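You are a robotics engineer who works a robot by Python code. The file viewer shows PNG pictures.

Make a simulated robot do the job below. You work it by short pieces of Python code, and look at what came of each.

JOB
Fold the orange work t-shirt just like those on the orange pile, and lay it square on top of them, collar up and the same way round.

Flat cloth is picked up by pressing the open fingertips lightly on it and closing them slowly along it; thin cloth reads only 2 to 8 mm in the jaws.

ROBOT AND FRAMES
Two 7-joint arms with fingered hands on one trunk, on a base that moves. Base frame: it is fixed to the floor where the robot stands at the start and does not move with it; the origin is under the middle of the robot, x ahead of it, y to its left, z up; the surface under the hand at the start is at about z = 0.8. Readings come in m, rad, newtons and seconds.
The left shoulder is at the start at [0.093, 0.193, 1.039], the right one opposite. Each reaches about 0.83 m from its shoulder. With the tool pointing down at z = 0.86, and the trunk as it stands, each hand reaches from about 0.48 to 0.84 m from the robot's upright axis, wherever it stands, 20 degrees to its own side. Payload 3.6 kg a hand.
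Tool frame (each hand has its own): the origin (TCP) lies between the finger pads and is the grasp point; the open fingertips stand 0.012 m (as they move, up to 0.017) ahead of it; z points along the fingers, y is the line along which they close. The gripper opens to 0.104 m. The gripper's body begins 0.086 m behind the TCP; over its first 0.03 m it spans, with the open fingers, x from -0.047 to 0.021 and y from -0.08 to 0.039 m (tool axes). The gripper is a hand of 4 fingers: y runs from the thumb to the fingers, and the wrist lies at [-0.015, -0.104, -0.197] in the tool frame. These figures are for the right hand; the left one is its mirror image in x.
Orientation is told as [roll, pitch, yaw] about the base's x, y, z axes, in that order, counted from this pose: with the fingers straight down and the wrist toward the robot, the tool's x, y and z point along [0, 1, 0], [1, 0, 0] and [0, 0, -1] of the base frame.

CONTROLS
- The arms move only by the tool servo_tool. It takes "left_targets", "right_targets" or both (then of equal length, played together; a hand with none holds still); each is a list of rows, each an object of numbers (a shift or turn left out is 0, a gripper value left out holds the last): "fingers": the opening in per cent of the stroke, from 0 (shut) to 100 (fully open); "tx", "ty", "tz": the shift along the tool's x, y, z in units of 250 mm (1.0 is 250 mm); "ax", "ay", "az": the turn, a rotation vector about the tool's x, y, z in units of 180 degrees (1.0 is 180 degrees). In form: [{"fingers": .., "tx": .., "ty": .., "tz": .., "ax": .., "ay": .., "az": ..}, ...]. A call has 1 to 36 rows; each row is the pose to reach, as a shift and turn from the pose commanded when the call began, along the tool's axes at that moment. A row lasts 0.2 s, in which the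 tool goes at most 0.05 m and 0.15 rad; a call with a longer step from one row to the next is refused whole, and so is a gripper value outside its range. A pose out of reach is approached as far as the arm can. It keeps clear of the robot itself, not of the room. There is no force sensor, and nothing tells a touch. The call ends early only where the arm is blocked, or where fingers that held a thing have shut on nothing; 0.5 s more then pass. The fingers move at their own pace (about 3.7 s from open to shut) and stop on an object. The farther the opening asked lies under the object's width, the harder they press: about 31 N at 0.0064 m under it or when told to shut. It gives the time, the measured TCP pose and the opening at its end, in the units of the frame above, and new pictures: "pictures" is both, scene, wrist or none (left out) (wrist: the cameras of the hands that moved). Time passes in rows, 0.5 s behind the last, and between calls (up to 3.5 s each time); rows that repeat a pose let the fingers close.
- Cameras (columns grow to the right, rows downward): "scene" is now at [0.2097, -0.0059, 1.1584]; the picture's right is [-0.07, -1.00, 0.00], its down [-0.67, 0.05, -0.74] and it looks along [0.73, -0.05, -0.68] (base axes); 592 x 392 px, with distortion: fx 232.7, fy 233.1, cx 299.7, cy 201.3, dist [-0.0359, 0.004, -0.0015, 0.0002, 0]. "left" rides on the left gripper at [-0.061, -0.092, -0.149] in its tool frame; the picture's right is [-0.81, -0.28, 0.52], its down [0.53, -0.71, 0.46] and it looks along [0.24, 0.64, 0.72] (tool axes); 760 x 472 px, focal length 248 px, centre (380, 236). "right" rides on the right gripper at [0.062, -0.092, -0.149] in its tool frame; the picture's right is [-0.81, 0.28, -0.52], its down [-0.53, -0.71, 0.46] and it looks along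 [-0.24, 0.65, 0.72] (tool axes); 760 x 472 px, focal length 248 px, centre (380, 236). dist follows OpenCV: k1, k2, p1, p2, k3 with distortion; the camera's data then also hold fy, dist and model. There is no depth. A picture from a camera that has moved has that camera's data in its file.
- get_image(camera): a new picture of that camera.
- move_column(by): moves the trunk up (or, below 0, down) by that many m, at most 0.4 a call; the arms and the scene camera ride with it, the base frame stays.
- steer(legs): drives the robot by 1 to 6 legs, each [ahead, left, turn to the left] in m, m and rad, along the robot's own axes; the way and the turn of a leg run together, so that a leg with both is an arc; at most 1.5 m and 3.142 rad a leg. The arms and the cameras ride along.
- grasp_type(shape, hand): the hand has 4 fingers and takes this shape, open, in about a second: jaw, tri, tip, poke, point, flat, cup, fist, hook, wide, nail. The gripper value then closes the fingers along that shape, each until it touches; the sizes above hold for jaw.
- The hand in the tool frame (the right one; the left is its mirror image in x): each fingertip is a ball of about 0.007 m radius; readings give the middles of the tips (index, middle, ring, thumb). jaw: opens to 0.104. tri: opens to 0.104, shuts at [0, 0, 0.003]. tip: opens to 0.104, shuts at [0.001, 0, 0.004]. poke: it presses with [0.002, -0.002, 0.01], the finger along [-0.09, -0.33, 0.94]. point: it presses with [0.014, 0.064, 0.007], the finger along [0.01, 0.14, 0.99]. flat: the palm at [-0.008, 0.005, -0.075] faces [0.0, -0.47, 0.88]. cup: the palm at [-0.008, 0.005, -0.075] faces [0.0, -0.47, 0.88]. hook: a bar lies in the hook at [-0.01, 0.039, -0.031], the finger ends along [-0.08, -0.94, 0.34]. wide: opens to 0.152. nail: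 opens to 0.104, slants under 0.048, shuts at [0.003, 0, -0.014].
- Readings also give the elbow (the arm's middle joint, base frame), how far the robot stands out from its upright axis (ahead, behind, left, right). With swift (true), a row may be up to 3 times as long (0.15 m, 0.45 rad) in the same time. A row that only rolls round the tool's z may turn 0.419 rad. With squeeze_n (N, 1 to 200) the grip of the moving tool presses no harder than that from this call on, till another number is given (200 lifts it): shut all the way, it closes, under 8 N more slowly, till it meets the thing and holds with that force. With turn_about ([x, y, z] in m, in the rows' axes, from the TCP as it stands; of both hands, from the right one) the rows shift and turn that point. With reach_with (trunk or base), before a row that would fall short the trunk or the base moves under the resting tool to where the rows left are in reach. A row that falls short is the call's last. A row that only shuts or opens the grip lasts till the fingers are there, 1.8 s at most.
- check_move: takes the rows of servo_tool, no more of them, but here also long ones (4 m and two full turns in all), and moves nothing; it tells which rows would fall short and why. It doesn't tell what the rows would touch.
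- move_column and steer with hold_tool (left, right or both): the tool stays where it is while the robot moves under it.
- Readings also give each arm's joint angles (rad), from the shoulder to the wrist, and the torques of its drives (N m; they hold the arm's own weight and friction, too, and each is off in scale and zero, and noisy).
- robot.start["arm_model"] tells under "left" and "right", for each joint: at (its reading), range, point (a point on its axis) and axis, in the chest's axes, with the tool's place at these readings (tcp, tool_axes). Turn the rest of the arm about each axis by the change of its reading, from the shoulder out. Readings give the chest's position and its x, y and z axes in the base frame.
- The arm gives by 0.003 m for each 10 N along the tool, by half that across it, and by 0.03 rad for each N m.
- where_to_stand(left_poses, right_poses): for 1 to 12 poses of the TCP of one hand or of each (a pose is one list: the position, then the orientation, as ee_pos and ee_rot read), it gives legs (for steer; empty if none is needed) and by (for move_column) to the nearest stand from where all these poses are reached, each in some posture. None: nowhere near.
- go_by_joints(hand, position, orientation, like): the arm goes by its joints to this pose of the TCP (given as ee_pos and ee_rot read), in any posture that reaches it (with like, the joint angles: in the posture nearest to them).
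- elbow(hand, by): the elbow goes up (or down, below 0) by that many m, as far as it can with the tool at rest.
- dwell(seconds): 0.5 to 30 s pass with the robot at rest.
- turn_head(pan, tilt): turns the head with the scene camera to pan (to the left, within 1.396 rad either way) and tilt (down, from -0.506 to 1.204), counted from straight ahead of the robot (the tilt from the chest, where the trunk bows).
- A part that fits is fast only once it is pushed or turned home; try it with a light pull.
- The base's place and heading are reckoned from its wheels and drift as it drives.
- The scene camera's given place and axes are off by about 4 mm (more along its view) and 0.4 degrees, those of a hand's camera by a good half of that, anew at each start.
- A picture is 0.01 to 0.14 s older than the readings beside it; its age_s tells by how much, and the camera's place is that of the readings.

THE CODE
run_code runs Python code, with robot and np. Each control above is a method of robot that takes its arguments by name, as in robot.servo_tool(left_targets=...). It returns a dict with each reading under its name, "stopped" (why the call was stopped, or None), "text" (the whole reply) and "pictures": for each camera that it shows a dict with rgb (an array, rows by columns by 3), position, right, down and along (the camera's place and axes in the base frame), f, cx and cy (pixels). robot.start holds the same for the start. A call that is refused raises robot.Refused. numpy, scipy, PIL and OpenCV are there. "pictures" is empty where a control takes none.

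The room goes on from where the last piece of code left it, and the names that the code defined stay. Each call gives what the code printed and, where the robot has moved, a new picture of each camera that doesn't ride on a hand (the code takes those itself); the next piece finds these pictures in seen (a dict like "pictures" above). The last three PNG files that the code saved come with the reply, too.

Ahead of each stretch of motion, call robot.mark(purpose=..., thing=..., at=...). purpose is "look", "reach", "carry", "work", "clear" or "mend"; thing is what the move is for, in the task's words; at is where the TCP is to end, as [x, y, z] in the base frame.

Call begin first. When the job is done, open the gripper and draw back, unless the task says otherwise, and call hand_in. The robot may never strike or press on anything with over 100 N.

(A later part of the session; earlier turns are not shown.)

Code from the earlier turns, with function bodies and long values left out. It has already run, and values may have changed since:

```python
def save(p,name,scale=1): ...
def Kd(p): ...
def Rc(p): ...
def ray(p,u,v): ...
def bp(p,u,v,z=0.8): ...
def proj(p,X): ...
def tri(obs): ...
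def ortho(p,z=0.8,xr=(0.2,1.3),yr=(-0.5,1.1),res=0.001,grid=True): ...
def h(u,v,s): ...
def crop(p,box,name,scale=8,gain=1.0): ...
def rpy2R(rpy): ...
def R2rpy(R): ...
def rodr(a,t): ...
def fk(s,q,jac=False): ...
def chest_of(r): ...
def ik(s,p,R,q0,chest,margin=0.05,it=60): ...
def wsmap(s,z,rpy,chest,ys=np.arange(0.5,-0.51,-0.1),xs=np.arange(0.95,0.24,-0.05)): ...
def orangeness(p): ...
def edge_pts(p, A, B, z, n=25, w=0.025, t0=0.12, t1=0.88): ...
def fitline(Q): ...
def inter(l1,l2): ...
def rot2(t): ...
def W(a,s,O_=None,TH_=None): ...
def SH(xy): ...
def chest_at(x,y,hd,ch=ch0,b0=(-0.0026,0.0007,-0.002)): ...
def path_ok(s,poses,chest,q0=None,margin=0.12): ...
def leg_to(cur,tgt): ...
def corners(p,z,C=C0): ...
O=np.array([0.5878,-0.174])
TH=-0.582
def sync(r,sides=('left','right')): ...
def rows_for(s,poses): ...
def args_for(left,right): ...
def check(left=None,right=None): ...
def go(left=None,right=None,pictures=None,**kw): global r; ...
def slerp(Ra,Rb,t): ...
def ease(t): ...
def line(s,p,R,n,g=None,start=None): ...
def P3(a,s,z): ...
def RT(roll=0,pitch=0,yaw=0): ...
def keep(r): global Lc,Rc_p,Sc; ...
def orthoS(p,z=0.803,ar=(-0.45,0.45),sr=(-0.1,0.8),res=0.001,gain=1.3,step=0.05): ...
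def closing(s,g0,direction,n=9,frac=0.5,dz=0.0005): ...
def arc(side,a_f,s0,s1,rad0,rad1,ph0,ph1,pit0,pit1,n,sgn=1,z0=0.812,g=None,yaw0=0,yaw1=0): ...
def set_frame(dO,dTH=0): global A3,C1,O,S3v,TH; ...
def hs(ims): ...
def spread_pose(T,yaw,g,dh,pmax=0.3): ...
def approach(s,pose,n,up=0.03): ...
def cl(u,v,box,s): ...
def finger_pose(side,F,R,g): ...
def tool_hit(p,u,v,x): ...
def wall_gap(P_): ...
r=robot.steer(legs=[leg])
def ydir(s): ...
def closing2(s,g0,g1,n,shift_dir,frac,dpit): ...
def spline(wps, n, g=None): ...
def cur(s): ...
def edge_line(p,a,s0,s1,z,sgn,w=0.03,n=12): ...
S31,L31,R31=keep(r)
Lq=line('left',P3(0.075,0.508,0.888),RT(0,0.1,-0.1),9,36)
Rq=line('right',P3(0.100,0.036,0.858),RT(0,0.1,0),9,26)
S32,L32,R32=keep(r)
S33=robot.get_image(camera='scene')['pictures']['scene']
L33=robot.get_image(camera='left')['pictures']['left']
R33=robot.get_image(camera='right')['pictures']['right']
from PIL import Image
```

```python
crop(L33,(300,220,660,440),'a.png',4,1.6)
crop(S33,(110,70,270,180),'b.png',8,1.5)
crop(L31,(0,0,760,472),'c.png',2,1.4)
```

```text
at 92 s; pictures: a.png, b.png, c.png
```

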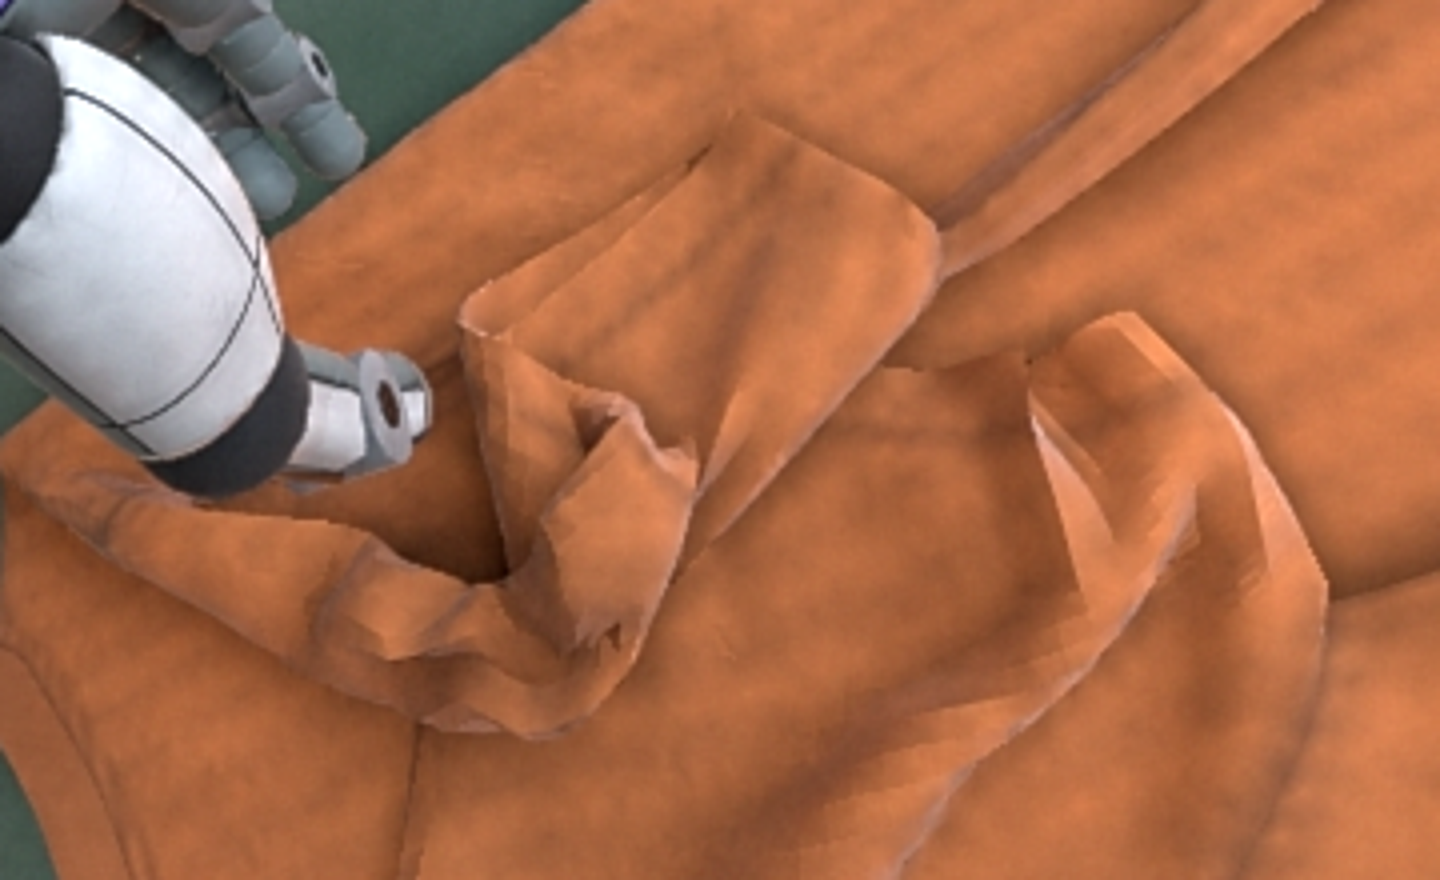

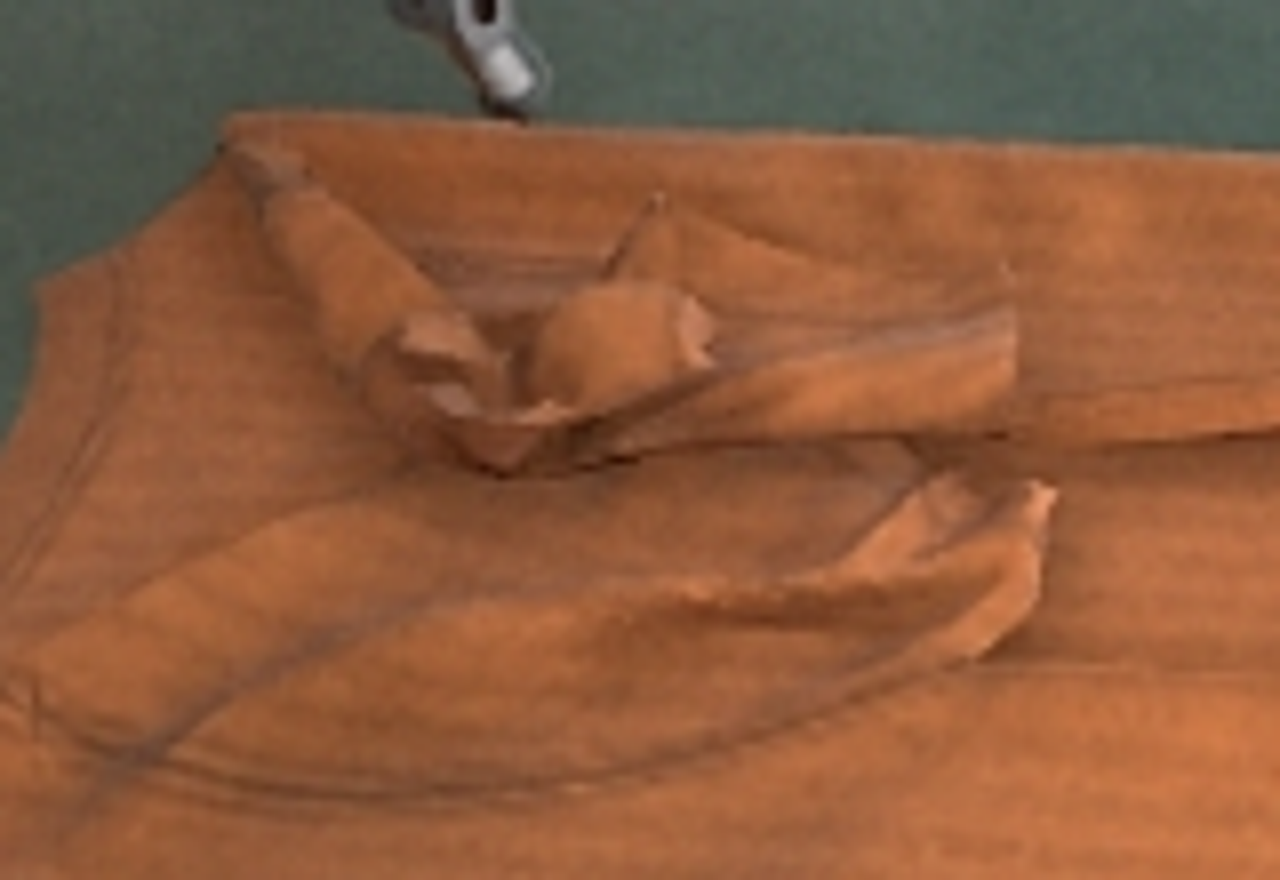

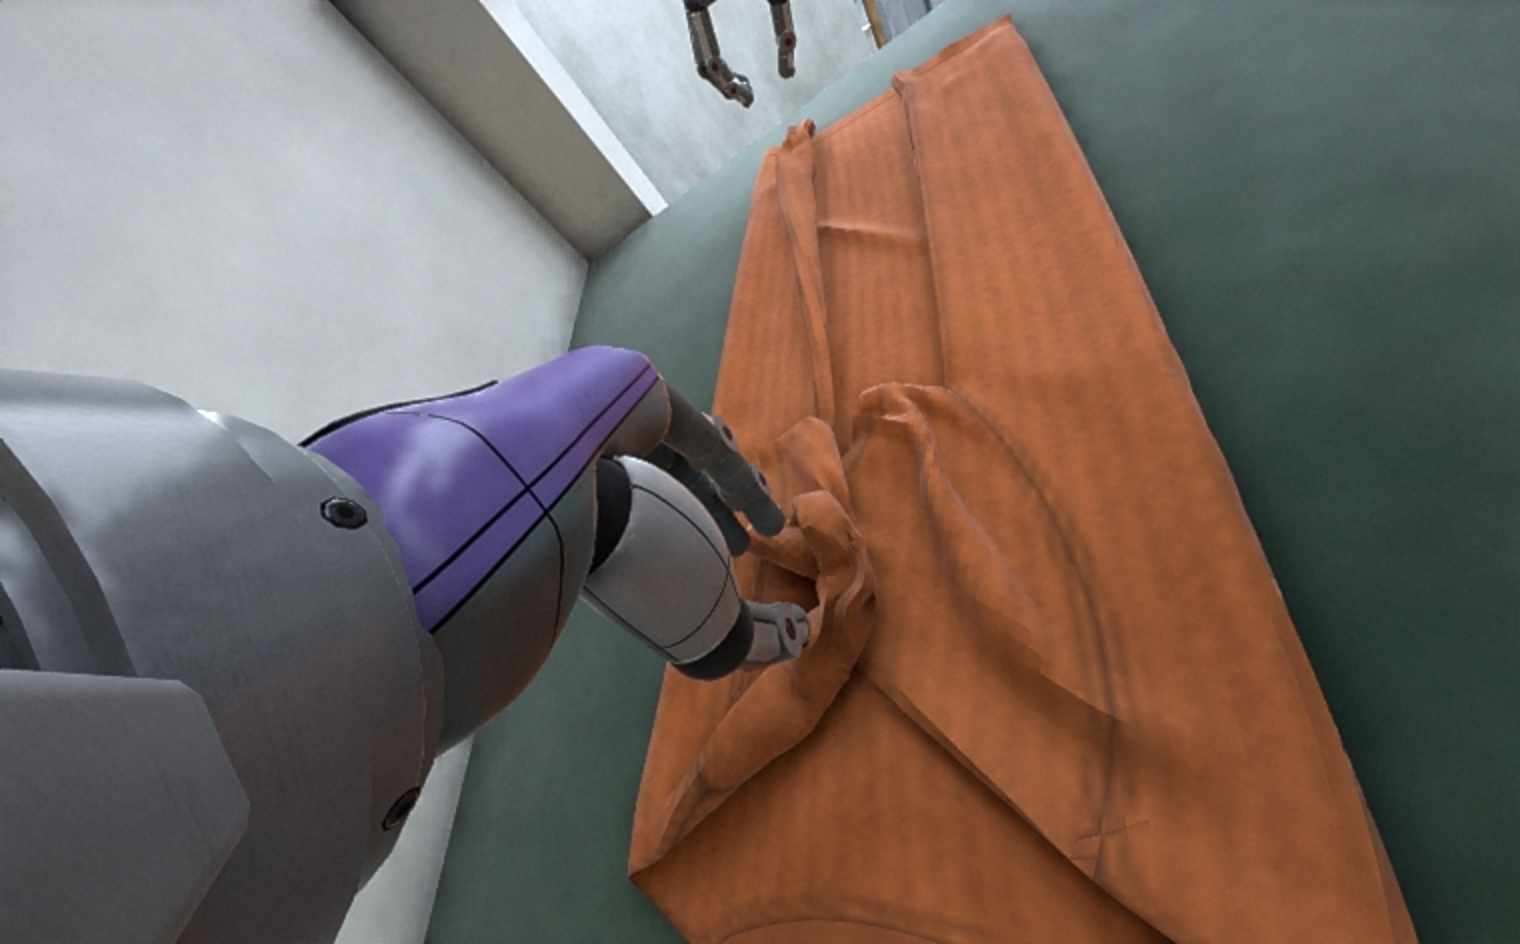

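```python
bL=(300,220,660,440);bS=(110,70,270,180)
def T(name,obs):
    X,res=tri(obs);print(name,np.round([*SH(X),X[2]],4),res);return X
T('lump end far',[(L33,*cl(620,400,bL,4)),(S33,*cl(685,297,bS,8))])
T('lump end near',[(L33,*cl(695,450,bL,4)),(S33,*cl(712,362,bS,8))])
T('point',[(L33,*cl(462,318,bL,4)),(S33,*cl(660,197,bS,8))])
T('lower corner',[(L33,*cl(738,108,bL,4)),(S33,*cl(1005,258,bS,8))])
T('armpit',[(L33,*cl(940,278,bL,4)),(S33,*cl(1015,432,bS,8))])
T('apex',[(L33,*cl(540,738,bL,4)),(S33,*cl(500,470,bS,8))])
T('notch',[(L33,*cl(608,640,bL,4)),(S33,*cl(548,405,bS,8))])
T('roll bump',[(L33,*cl(385,658,bL,4)),(S33,*cl(400,350,bS,8))])
T('shoulder',[(L33,*h(598,665,2)),(S33,*cl(225,135,bS,8))])
T('near sleeve corner',[(L33,*cl(1135,315,bL,4)),(S33,*cl(1050,487,bS,8))])
crop(L31,(340,180,480,360),'c.png',6,1.6)
crop(L33,(400,280,500,410),'a.png',9,1.7)
```

```text
lump end far [0.0361 0.4858 0.8455] [0.0009 0.0009]
lump end near [0.0238 0.4796 0.8378] [0. 0.]
point [0.0673 0.5028 0.8466] [0.0009 0.0009]
lower corner [0.0804 0.4293 0.8219] [0.0017 0.0017]
armpit [0.0321 0.4201 0.811 ] [0.0028 0.0028]
apex [0.0001 0.533  0.8243] [0.0042 0.0042]
notch [0.0053 0.5112 0.8403] [0.0002 0.0002]
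roll bump [0.0222 0.5535 0.8386] [0.0003 0.0003]
shoulder [0.1285 0.6578 0.8132] [0.0005 0.0005]
near sleeve corner [0.0079 0.403  0.8198] [0.001 0.001]
at 92 s; pictures: c.png, a.png
```

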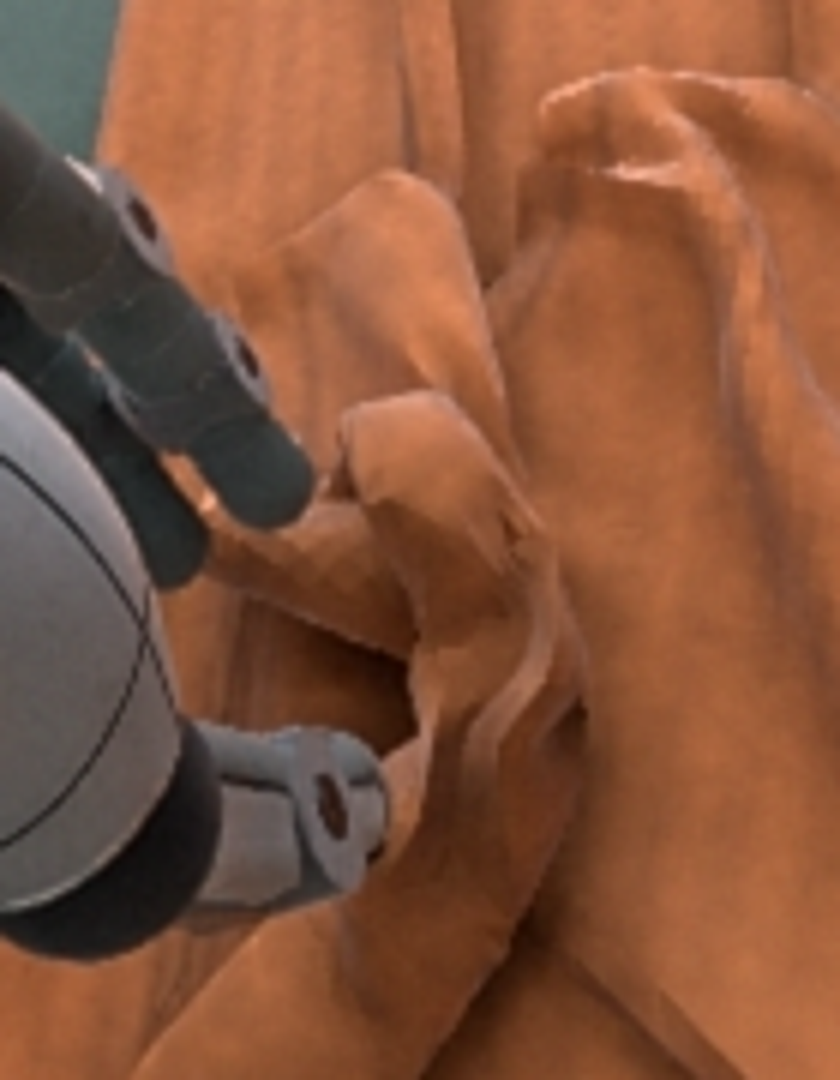

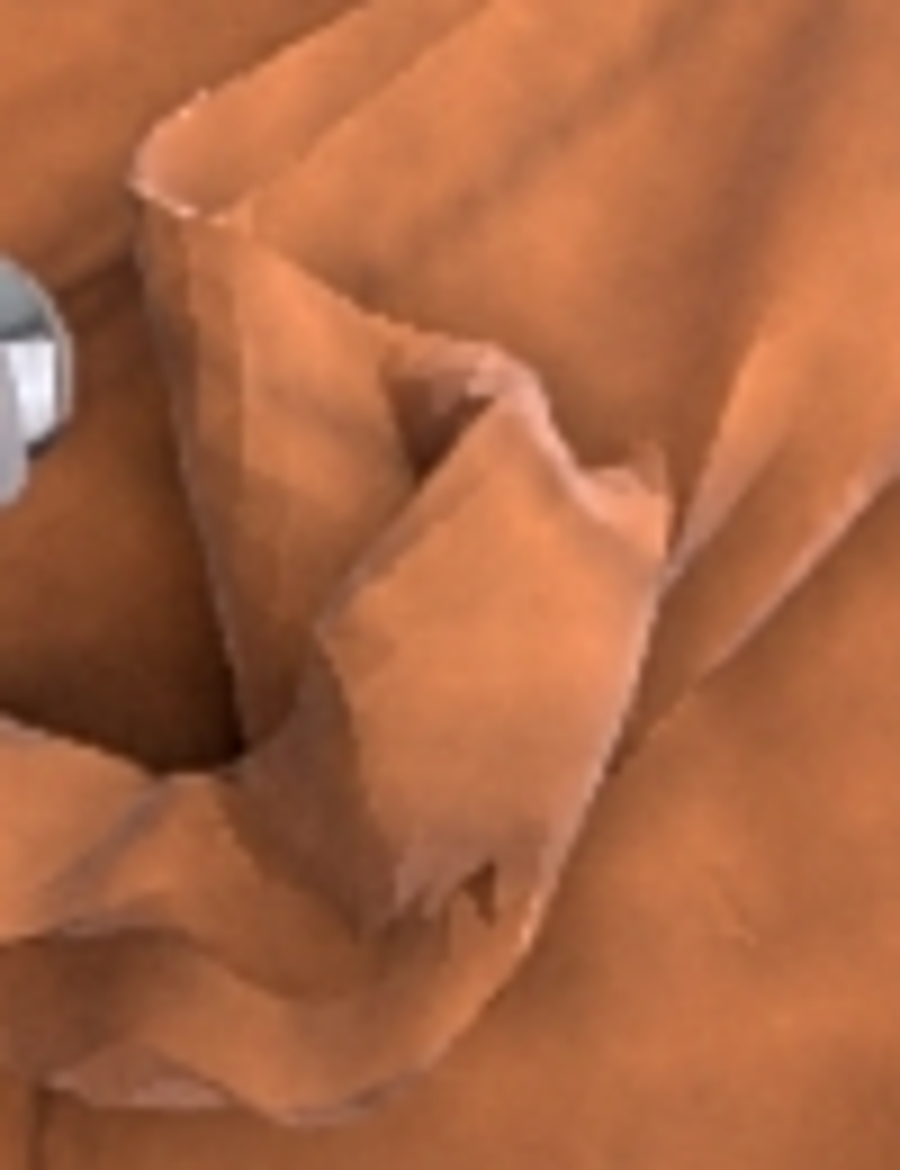

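```python
crop(R33,(230,230,420,390),'a.png',6,1.9)
crop(S33,(380,80,470,150),'b.png',12,1.5)
crop(R31,(200,130,520,400),'c.png',4,1.7)
print(cur('left'),cur('right'))
```

```text
[np.float64(0.07499999999999998), np.float64(0.508), np.float64(0.888), np.float64(0.0), np.float64(0.10000000000000009), np.float64(-0.10000000000000009)] [np.float64(0.09999999999999996), np.float64(0.03599999999999997), np.float64(0.858), np.float64(-5.551115123125783e-17), np.float64(0.10000000000000009), np.float64(0.0)]
at 92 s; pictures: a.png, b.png, c.png
```

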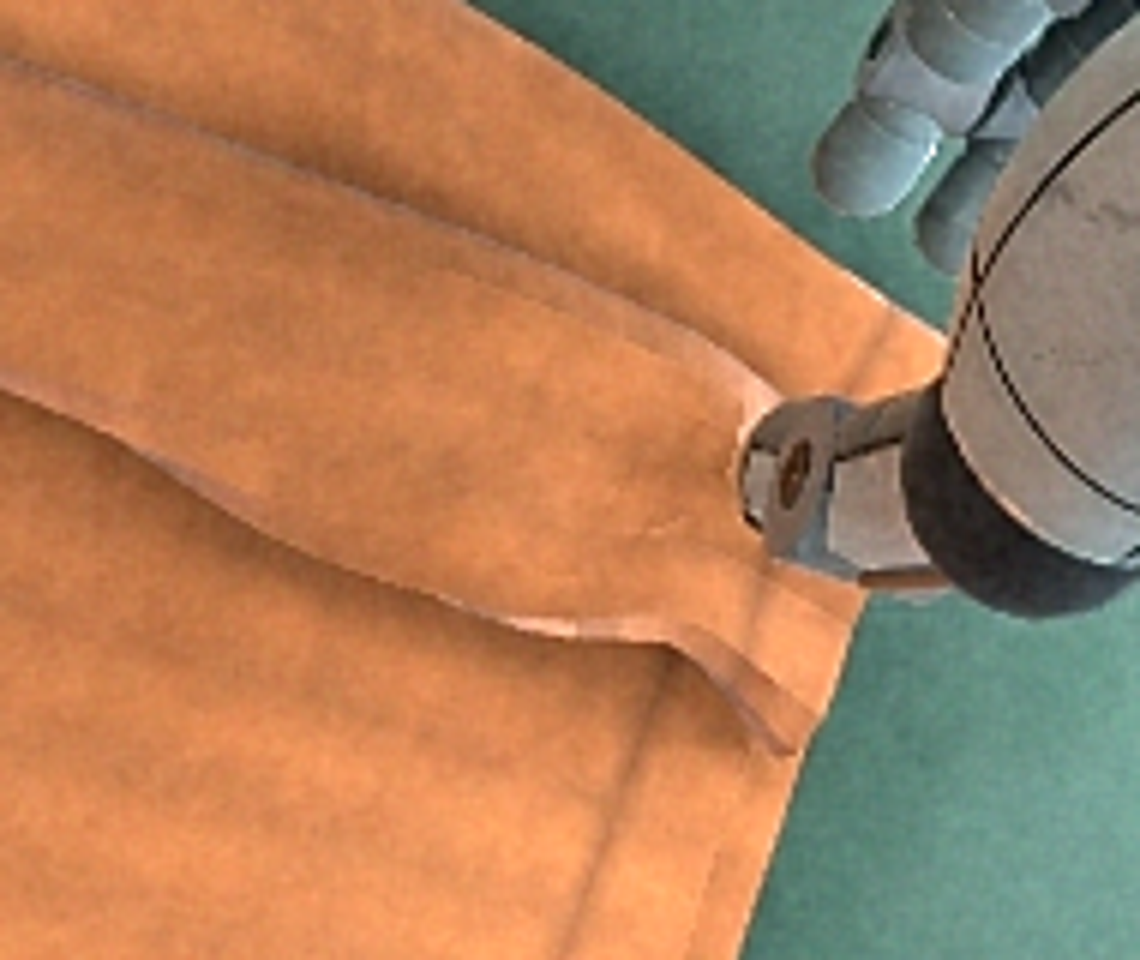

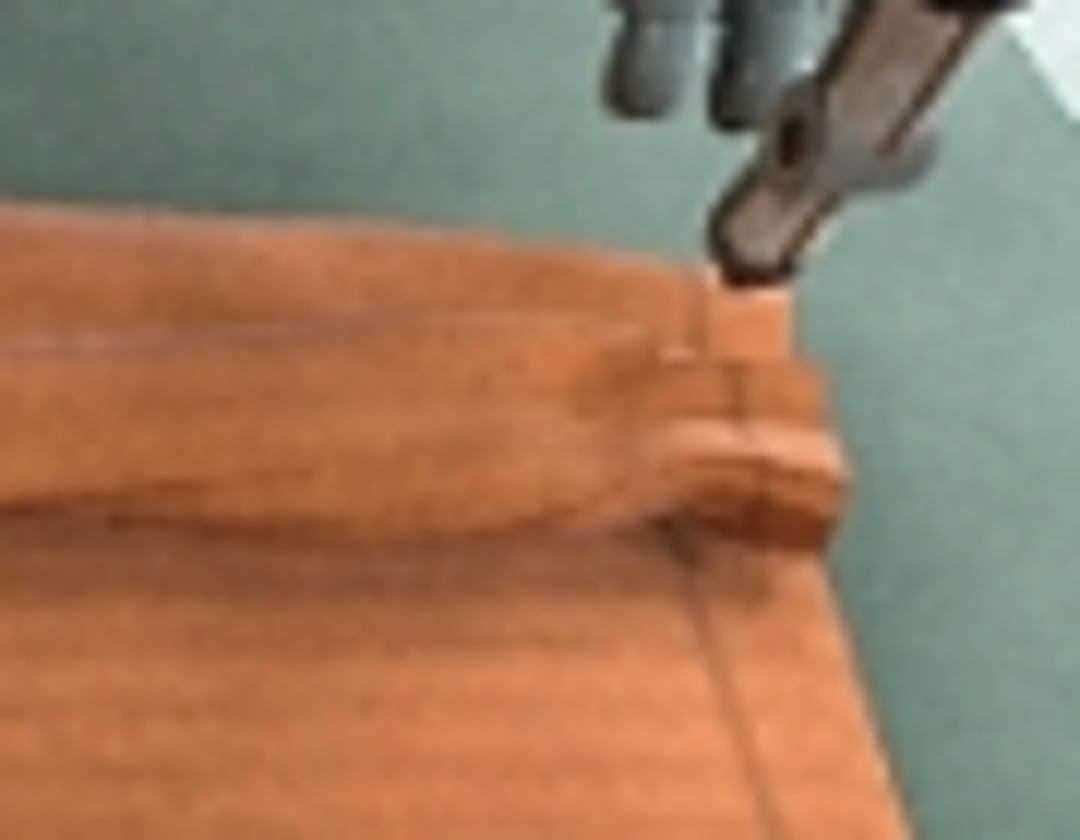

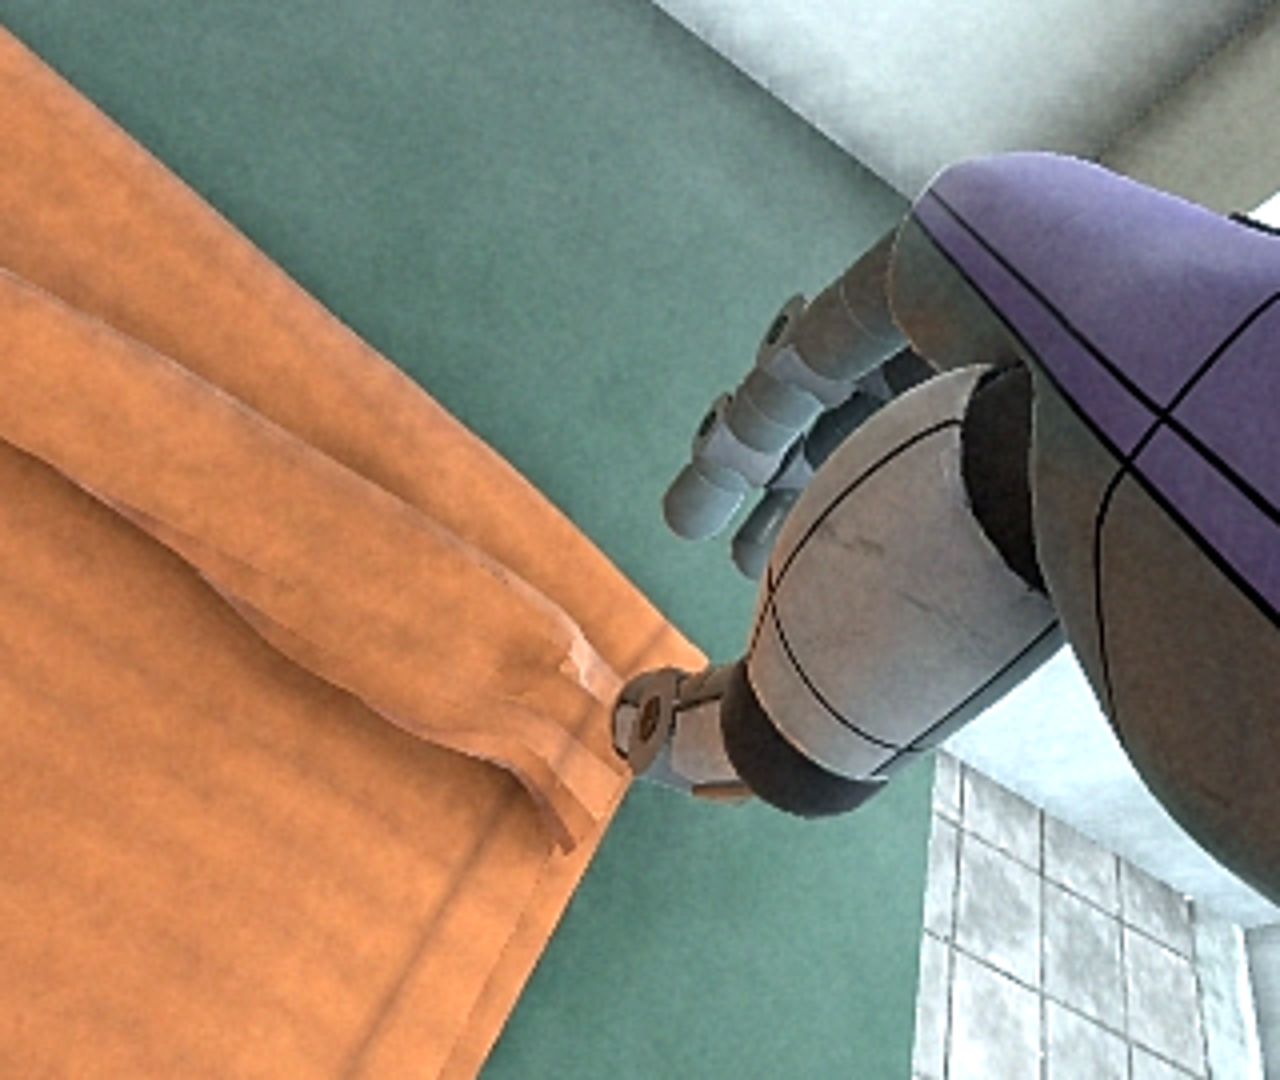

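```python
bR=(230,230,420,390);bR1=(200,130,520,400);bS=(380,80,470,150)
T('kink',[(R33,*cl(745,402,bR,6)),(R31,*cl(572,650,bR1,4)),(S33,*cl(678,353,bS,12))])
T('crease end',[(R33,*cl(790,752,bR,6)),(R31,*cl(565,852,bR1,4)),(S33,*cl(828,545,bS,12))])
T('ridge end',[(R33,*cl(822,712,bR,6)),(R31,*cl(598,820,bR1,4)),(S33,*cl(848,478,bS,12))])
T('notch',[(R33,*cl(672,645,bR,6)),(R31,*cl(510,768,bR1,4)),(S33,*cl(660,520,bS,12))])
for z in (0.815,0.82,0.825,0.83):
    print(z,'corner',SH(bp(S33,*cl(820,368,bS,12),z)).round(4),'edge',[SH(bp(R33,*cl(u,v,bR,6),z)).round(3) for u,v in [(780,398),(700,330),(520,250),(280,160),(20,62)]])
print('far hem corner',SH(bp(R31,*cl(706,662,bR1,4),0.808)).round(4))
```

```text
kink [0.0951 0.0369 0.8229] [0.0028 0.0015 0.0037]
crease end [0.0604 0.0122 0.815 ] [0.0011 0.0011 0.0001]
ridge end [0.0654 0.0129 0.8242] [0.0001 0.0001 0.0002]
notch [0.0683 0.033  0.8107] [0.0022 0.0004 0.0023]
0.815 corner [0.1022 0.004 ] edge [array([0.103, 0.032]), array([0.106, 0.047]), array([0.103, 0.075]), array([0.098, 0.108]), array([0.093, 0.141])]
0.82 corner [0.096  0.0081] edge [array([0.101, 0.033]), array([0.104, 0.048]), array([0.102, 0.076]), array([0.096, 0.108]), array([0.091, 0.14 ])]
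0.825 corner [0.0897 0.0123] edge [array([0.099, 0.035]), array([0.102, 0.049]), array([0.1  , 0.076]), array([0.094, 0.108]), array([0.089, 0.139])]
0.83 corner [0.0834 0.0165] edge [array([0.097, 0.037]), array([0.1  , 0.051]), array([0.098, 0.077]), array([0.092, 0.108]), array([0.088, 0.138])]
far hem corner [0.1283 0.0034]
at 92 s; pictures: none, as the robot has not moved
```

```python
pl=(P3(0.026,0.490,0.837),RT(0,0.0,0.3),40); pr=(P3(0.093,0.036,0.8232),RT(0,0.03,0),26)
Lq=spline([[0,*cur('left')],[0.6,0.030,0.491,0.866,0,0.02,0.24],[1,0.026,0.490,0.837,0,0,0.3]],7,40)
Rq=spline([[0,*cur('right')],[0.6,0.094,0.036,0.838,0,0.05,0],[1,0.093,0.036,0.8232,0,0.03,0]],7,26)
robot.mark(purpose='reach',thing='far sleeve tip and side edge of the orange t-shirt',at=pl[0].tolist())
go(Lq,Rq)
Lq=[(pl[0],pl[1],g) for g in (32,24,16,8,0,0)]
Rq=[(pr[0],pr[1],g) for g in (21,16,11,6,0,0)]
go(Lq,Rq)
robot.mark(purpose='work',thing='far sleeve and side edge of the orange t-shirt',at=P3(-0.015,0.50,0.868).tolist())
Lq=spline([[0,*cur('left')],[0.5,0.015,0.492,0.860,0,0,0.3],[1,-0.015,0.503,0.868,0,0,0.3]],5,0)
Rq=spline([[0,*cur('right')],[0.5,0.085,0.035,0.838,0,0.03,0],[1,0.060,0.032,0.843,0,0.03,0]],5,0)
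go(Lq,Rq,'both');S34,L34,R34=keep(r)
```

```text
left pos [0.8879, 0.2131, 0.8366] err [ 0.0002 -0.0004 -0.0004] rot [0.0, -0.002, -0.283] w 0.0403 tq [9.19, 0.66, 6.85, -0.29, -0.51, 0.01, 0.13]
right pos [0.6934, -0.202, 0.8229] err [ 0.0002  0.0002 -0.0003] rot [0.004, 0.031, -0.586] w 0.0274 tq [15.72, 4.05, 5.55, 2.91, -0.14, -0.34, 0.0]
left pos [0.8879, 0.2131, 0.837] err [ 0.0002 -0.0004  0.    ] rot [0.0, -0.002, -0.283] w 0.007 tq [9.39, 1.41, 6.92, 0.14, -0.59, 0.03, 0.11]
right pos [0.6934, -0.2021, 0.8232] err [0.0002 0.0001 0.    ] rot [0.004, 0.031, -0.586] w 0.0059 tq [15.6, 3.85, 5.5, 3.02, -0.22, -0.32, 0.0]
left pos [0.8612, 0.2469, 0.8675] err [ 0.0006 -0.0001 -0.0005] rot [-0.002, -0.004, -0.283] w 0.0022 tq [7.78, -0.06, 6.53, -0.82, -0.55, -0.07, 0.03]
right pos [0.6636, -0.1872, 0.8427] err [ 0.0001  0.0001 -0.0003] rot [0.004, 0.03, -0.588] w 0.0019 tq [14.98, 3.58, 5.46, 2.34, -0.18, -0.3, -0.07]
at 98 s; pictures: scene, scene.png, left.png, right.png
```

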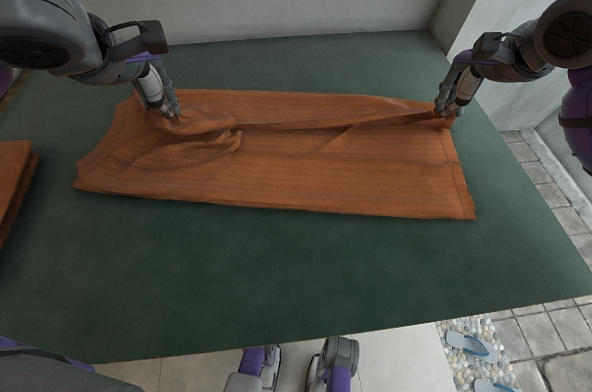

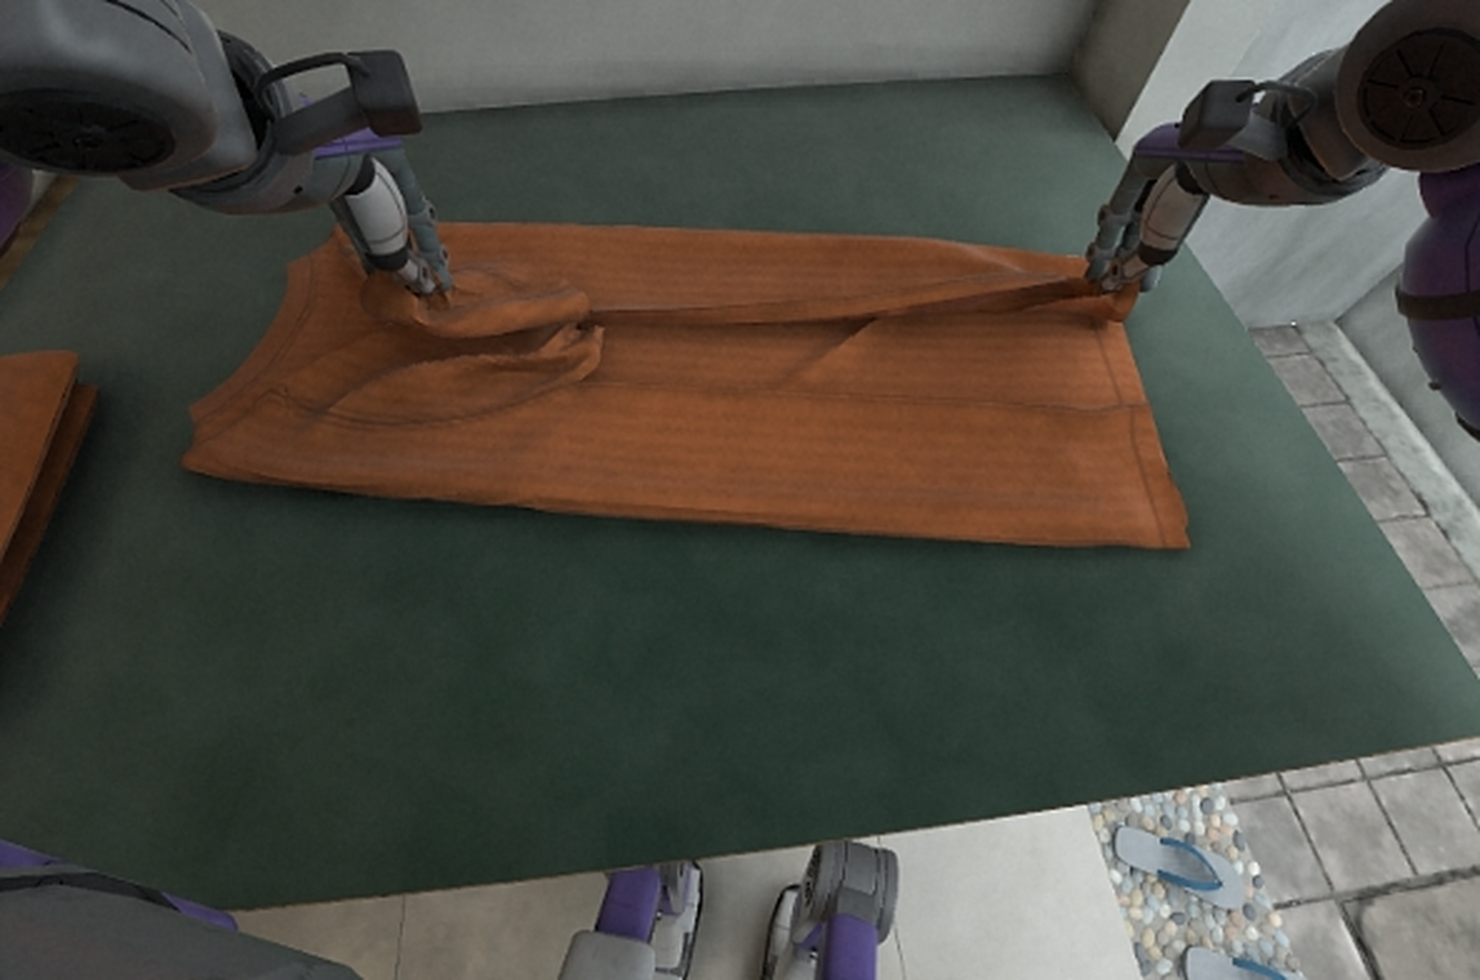

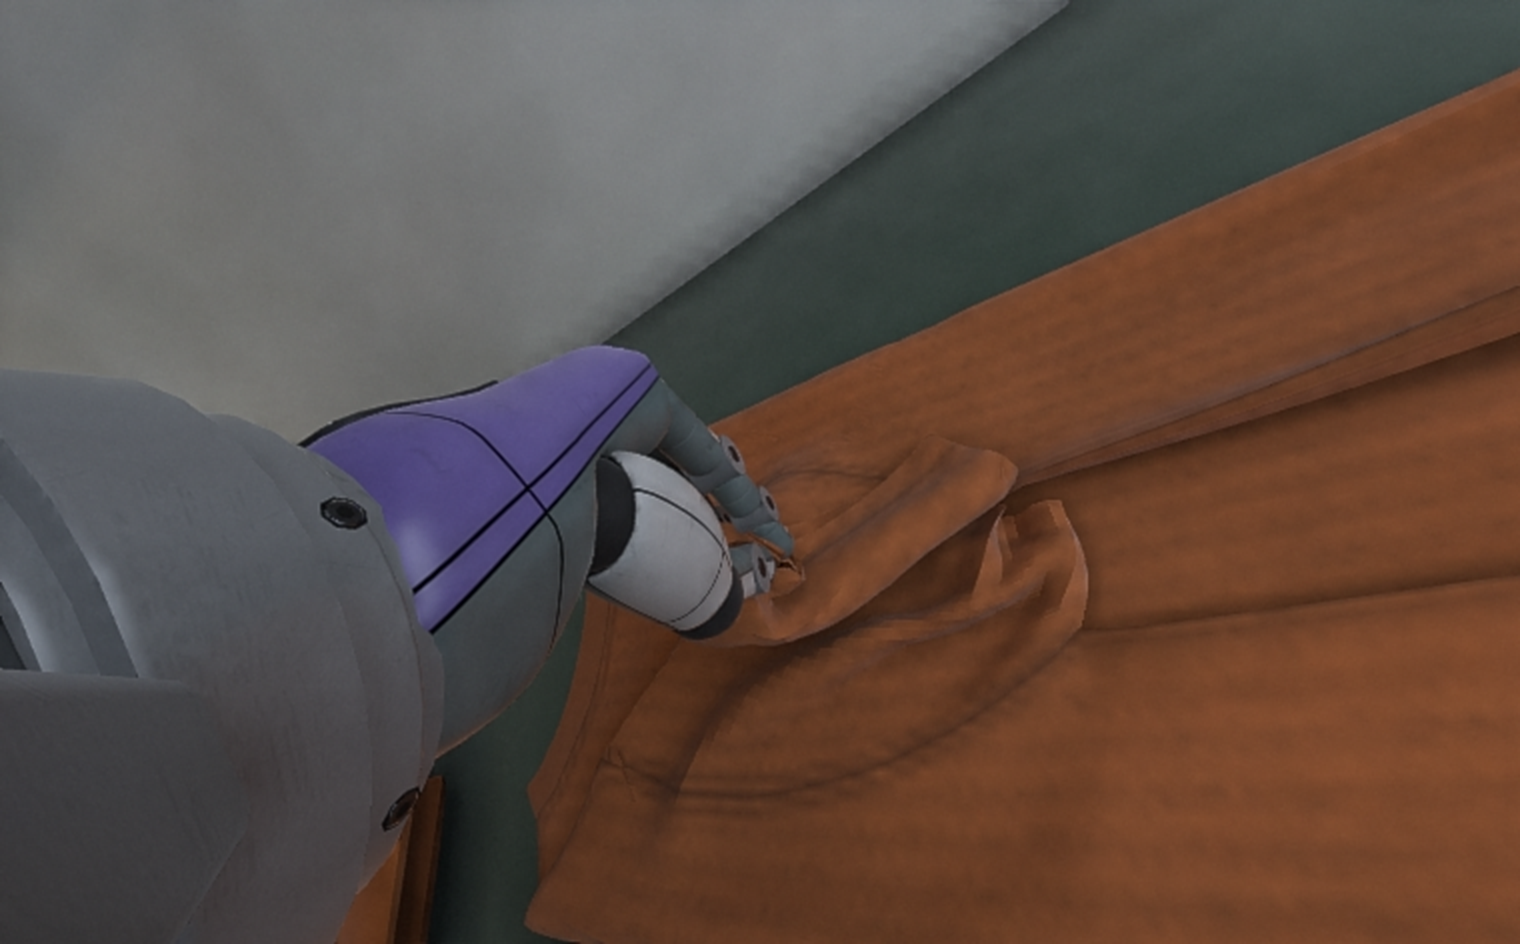

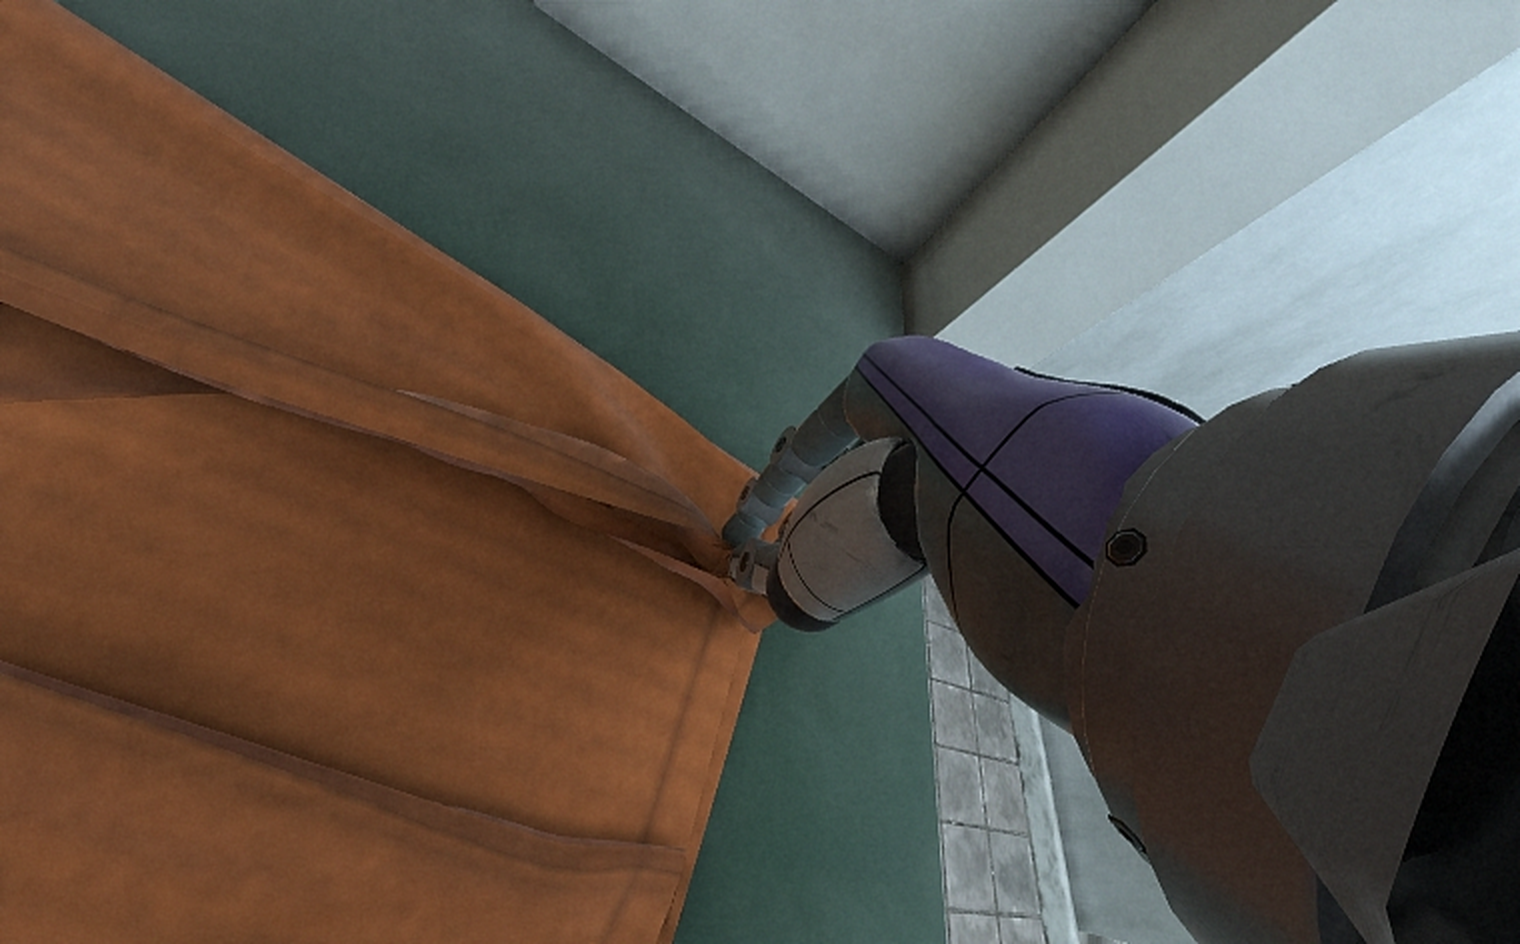

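```python
crop(R34,(180,150,420,340),'a.png',6,1.9)
crop(L34,(310,190,570,400),'b.png',5,1.7)
Image.fromarray(np.vstack([orthoS(S33,0.808,(-0.2,0.2),(-0.05,0.75),0.0006,1.4),orthoS(S34,0.808,(-0.2,0.2),(-0.05,0.75),0.0006,1.4)])).save('c.png')
```

```text
at 98 s; pictures: a.png, b.png, c.png
```

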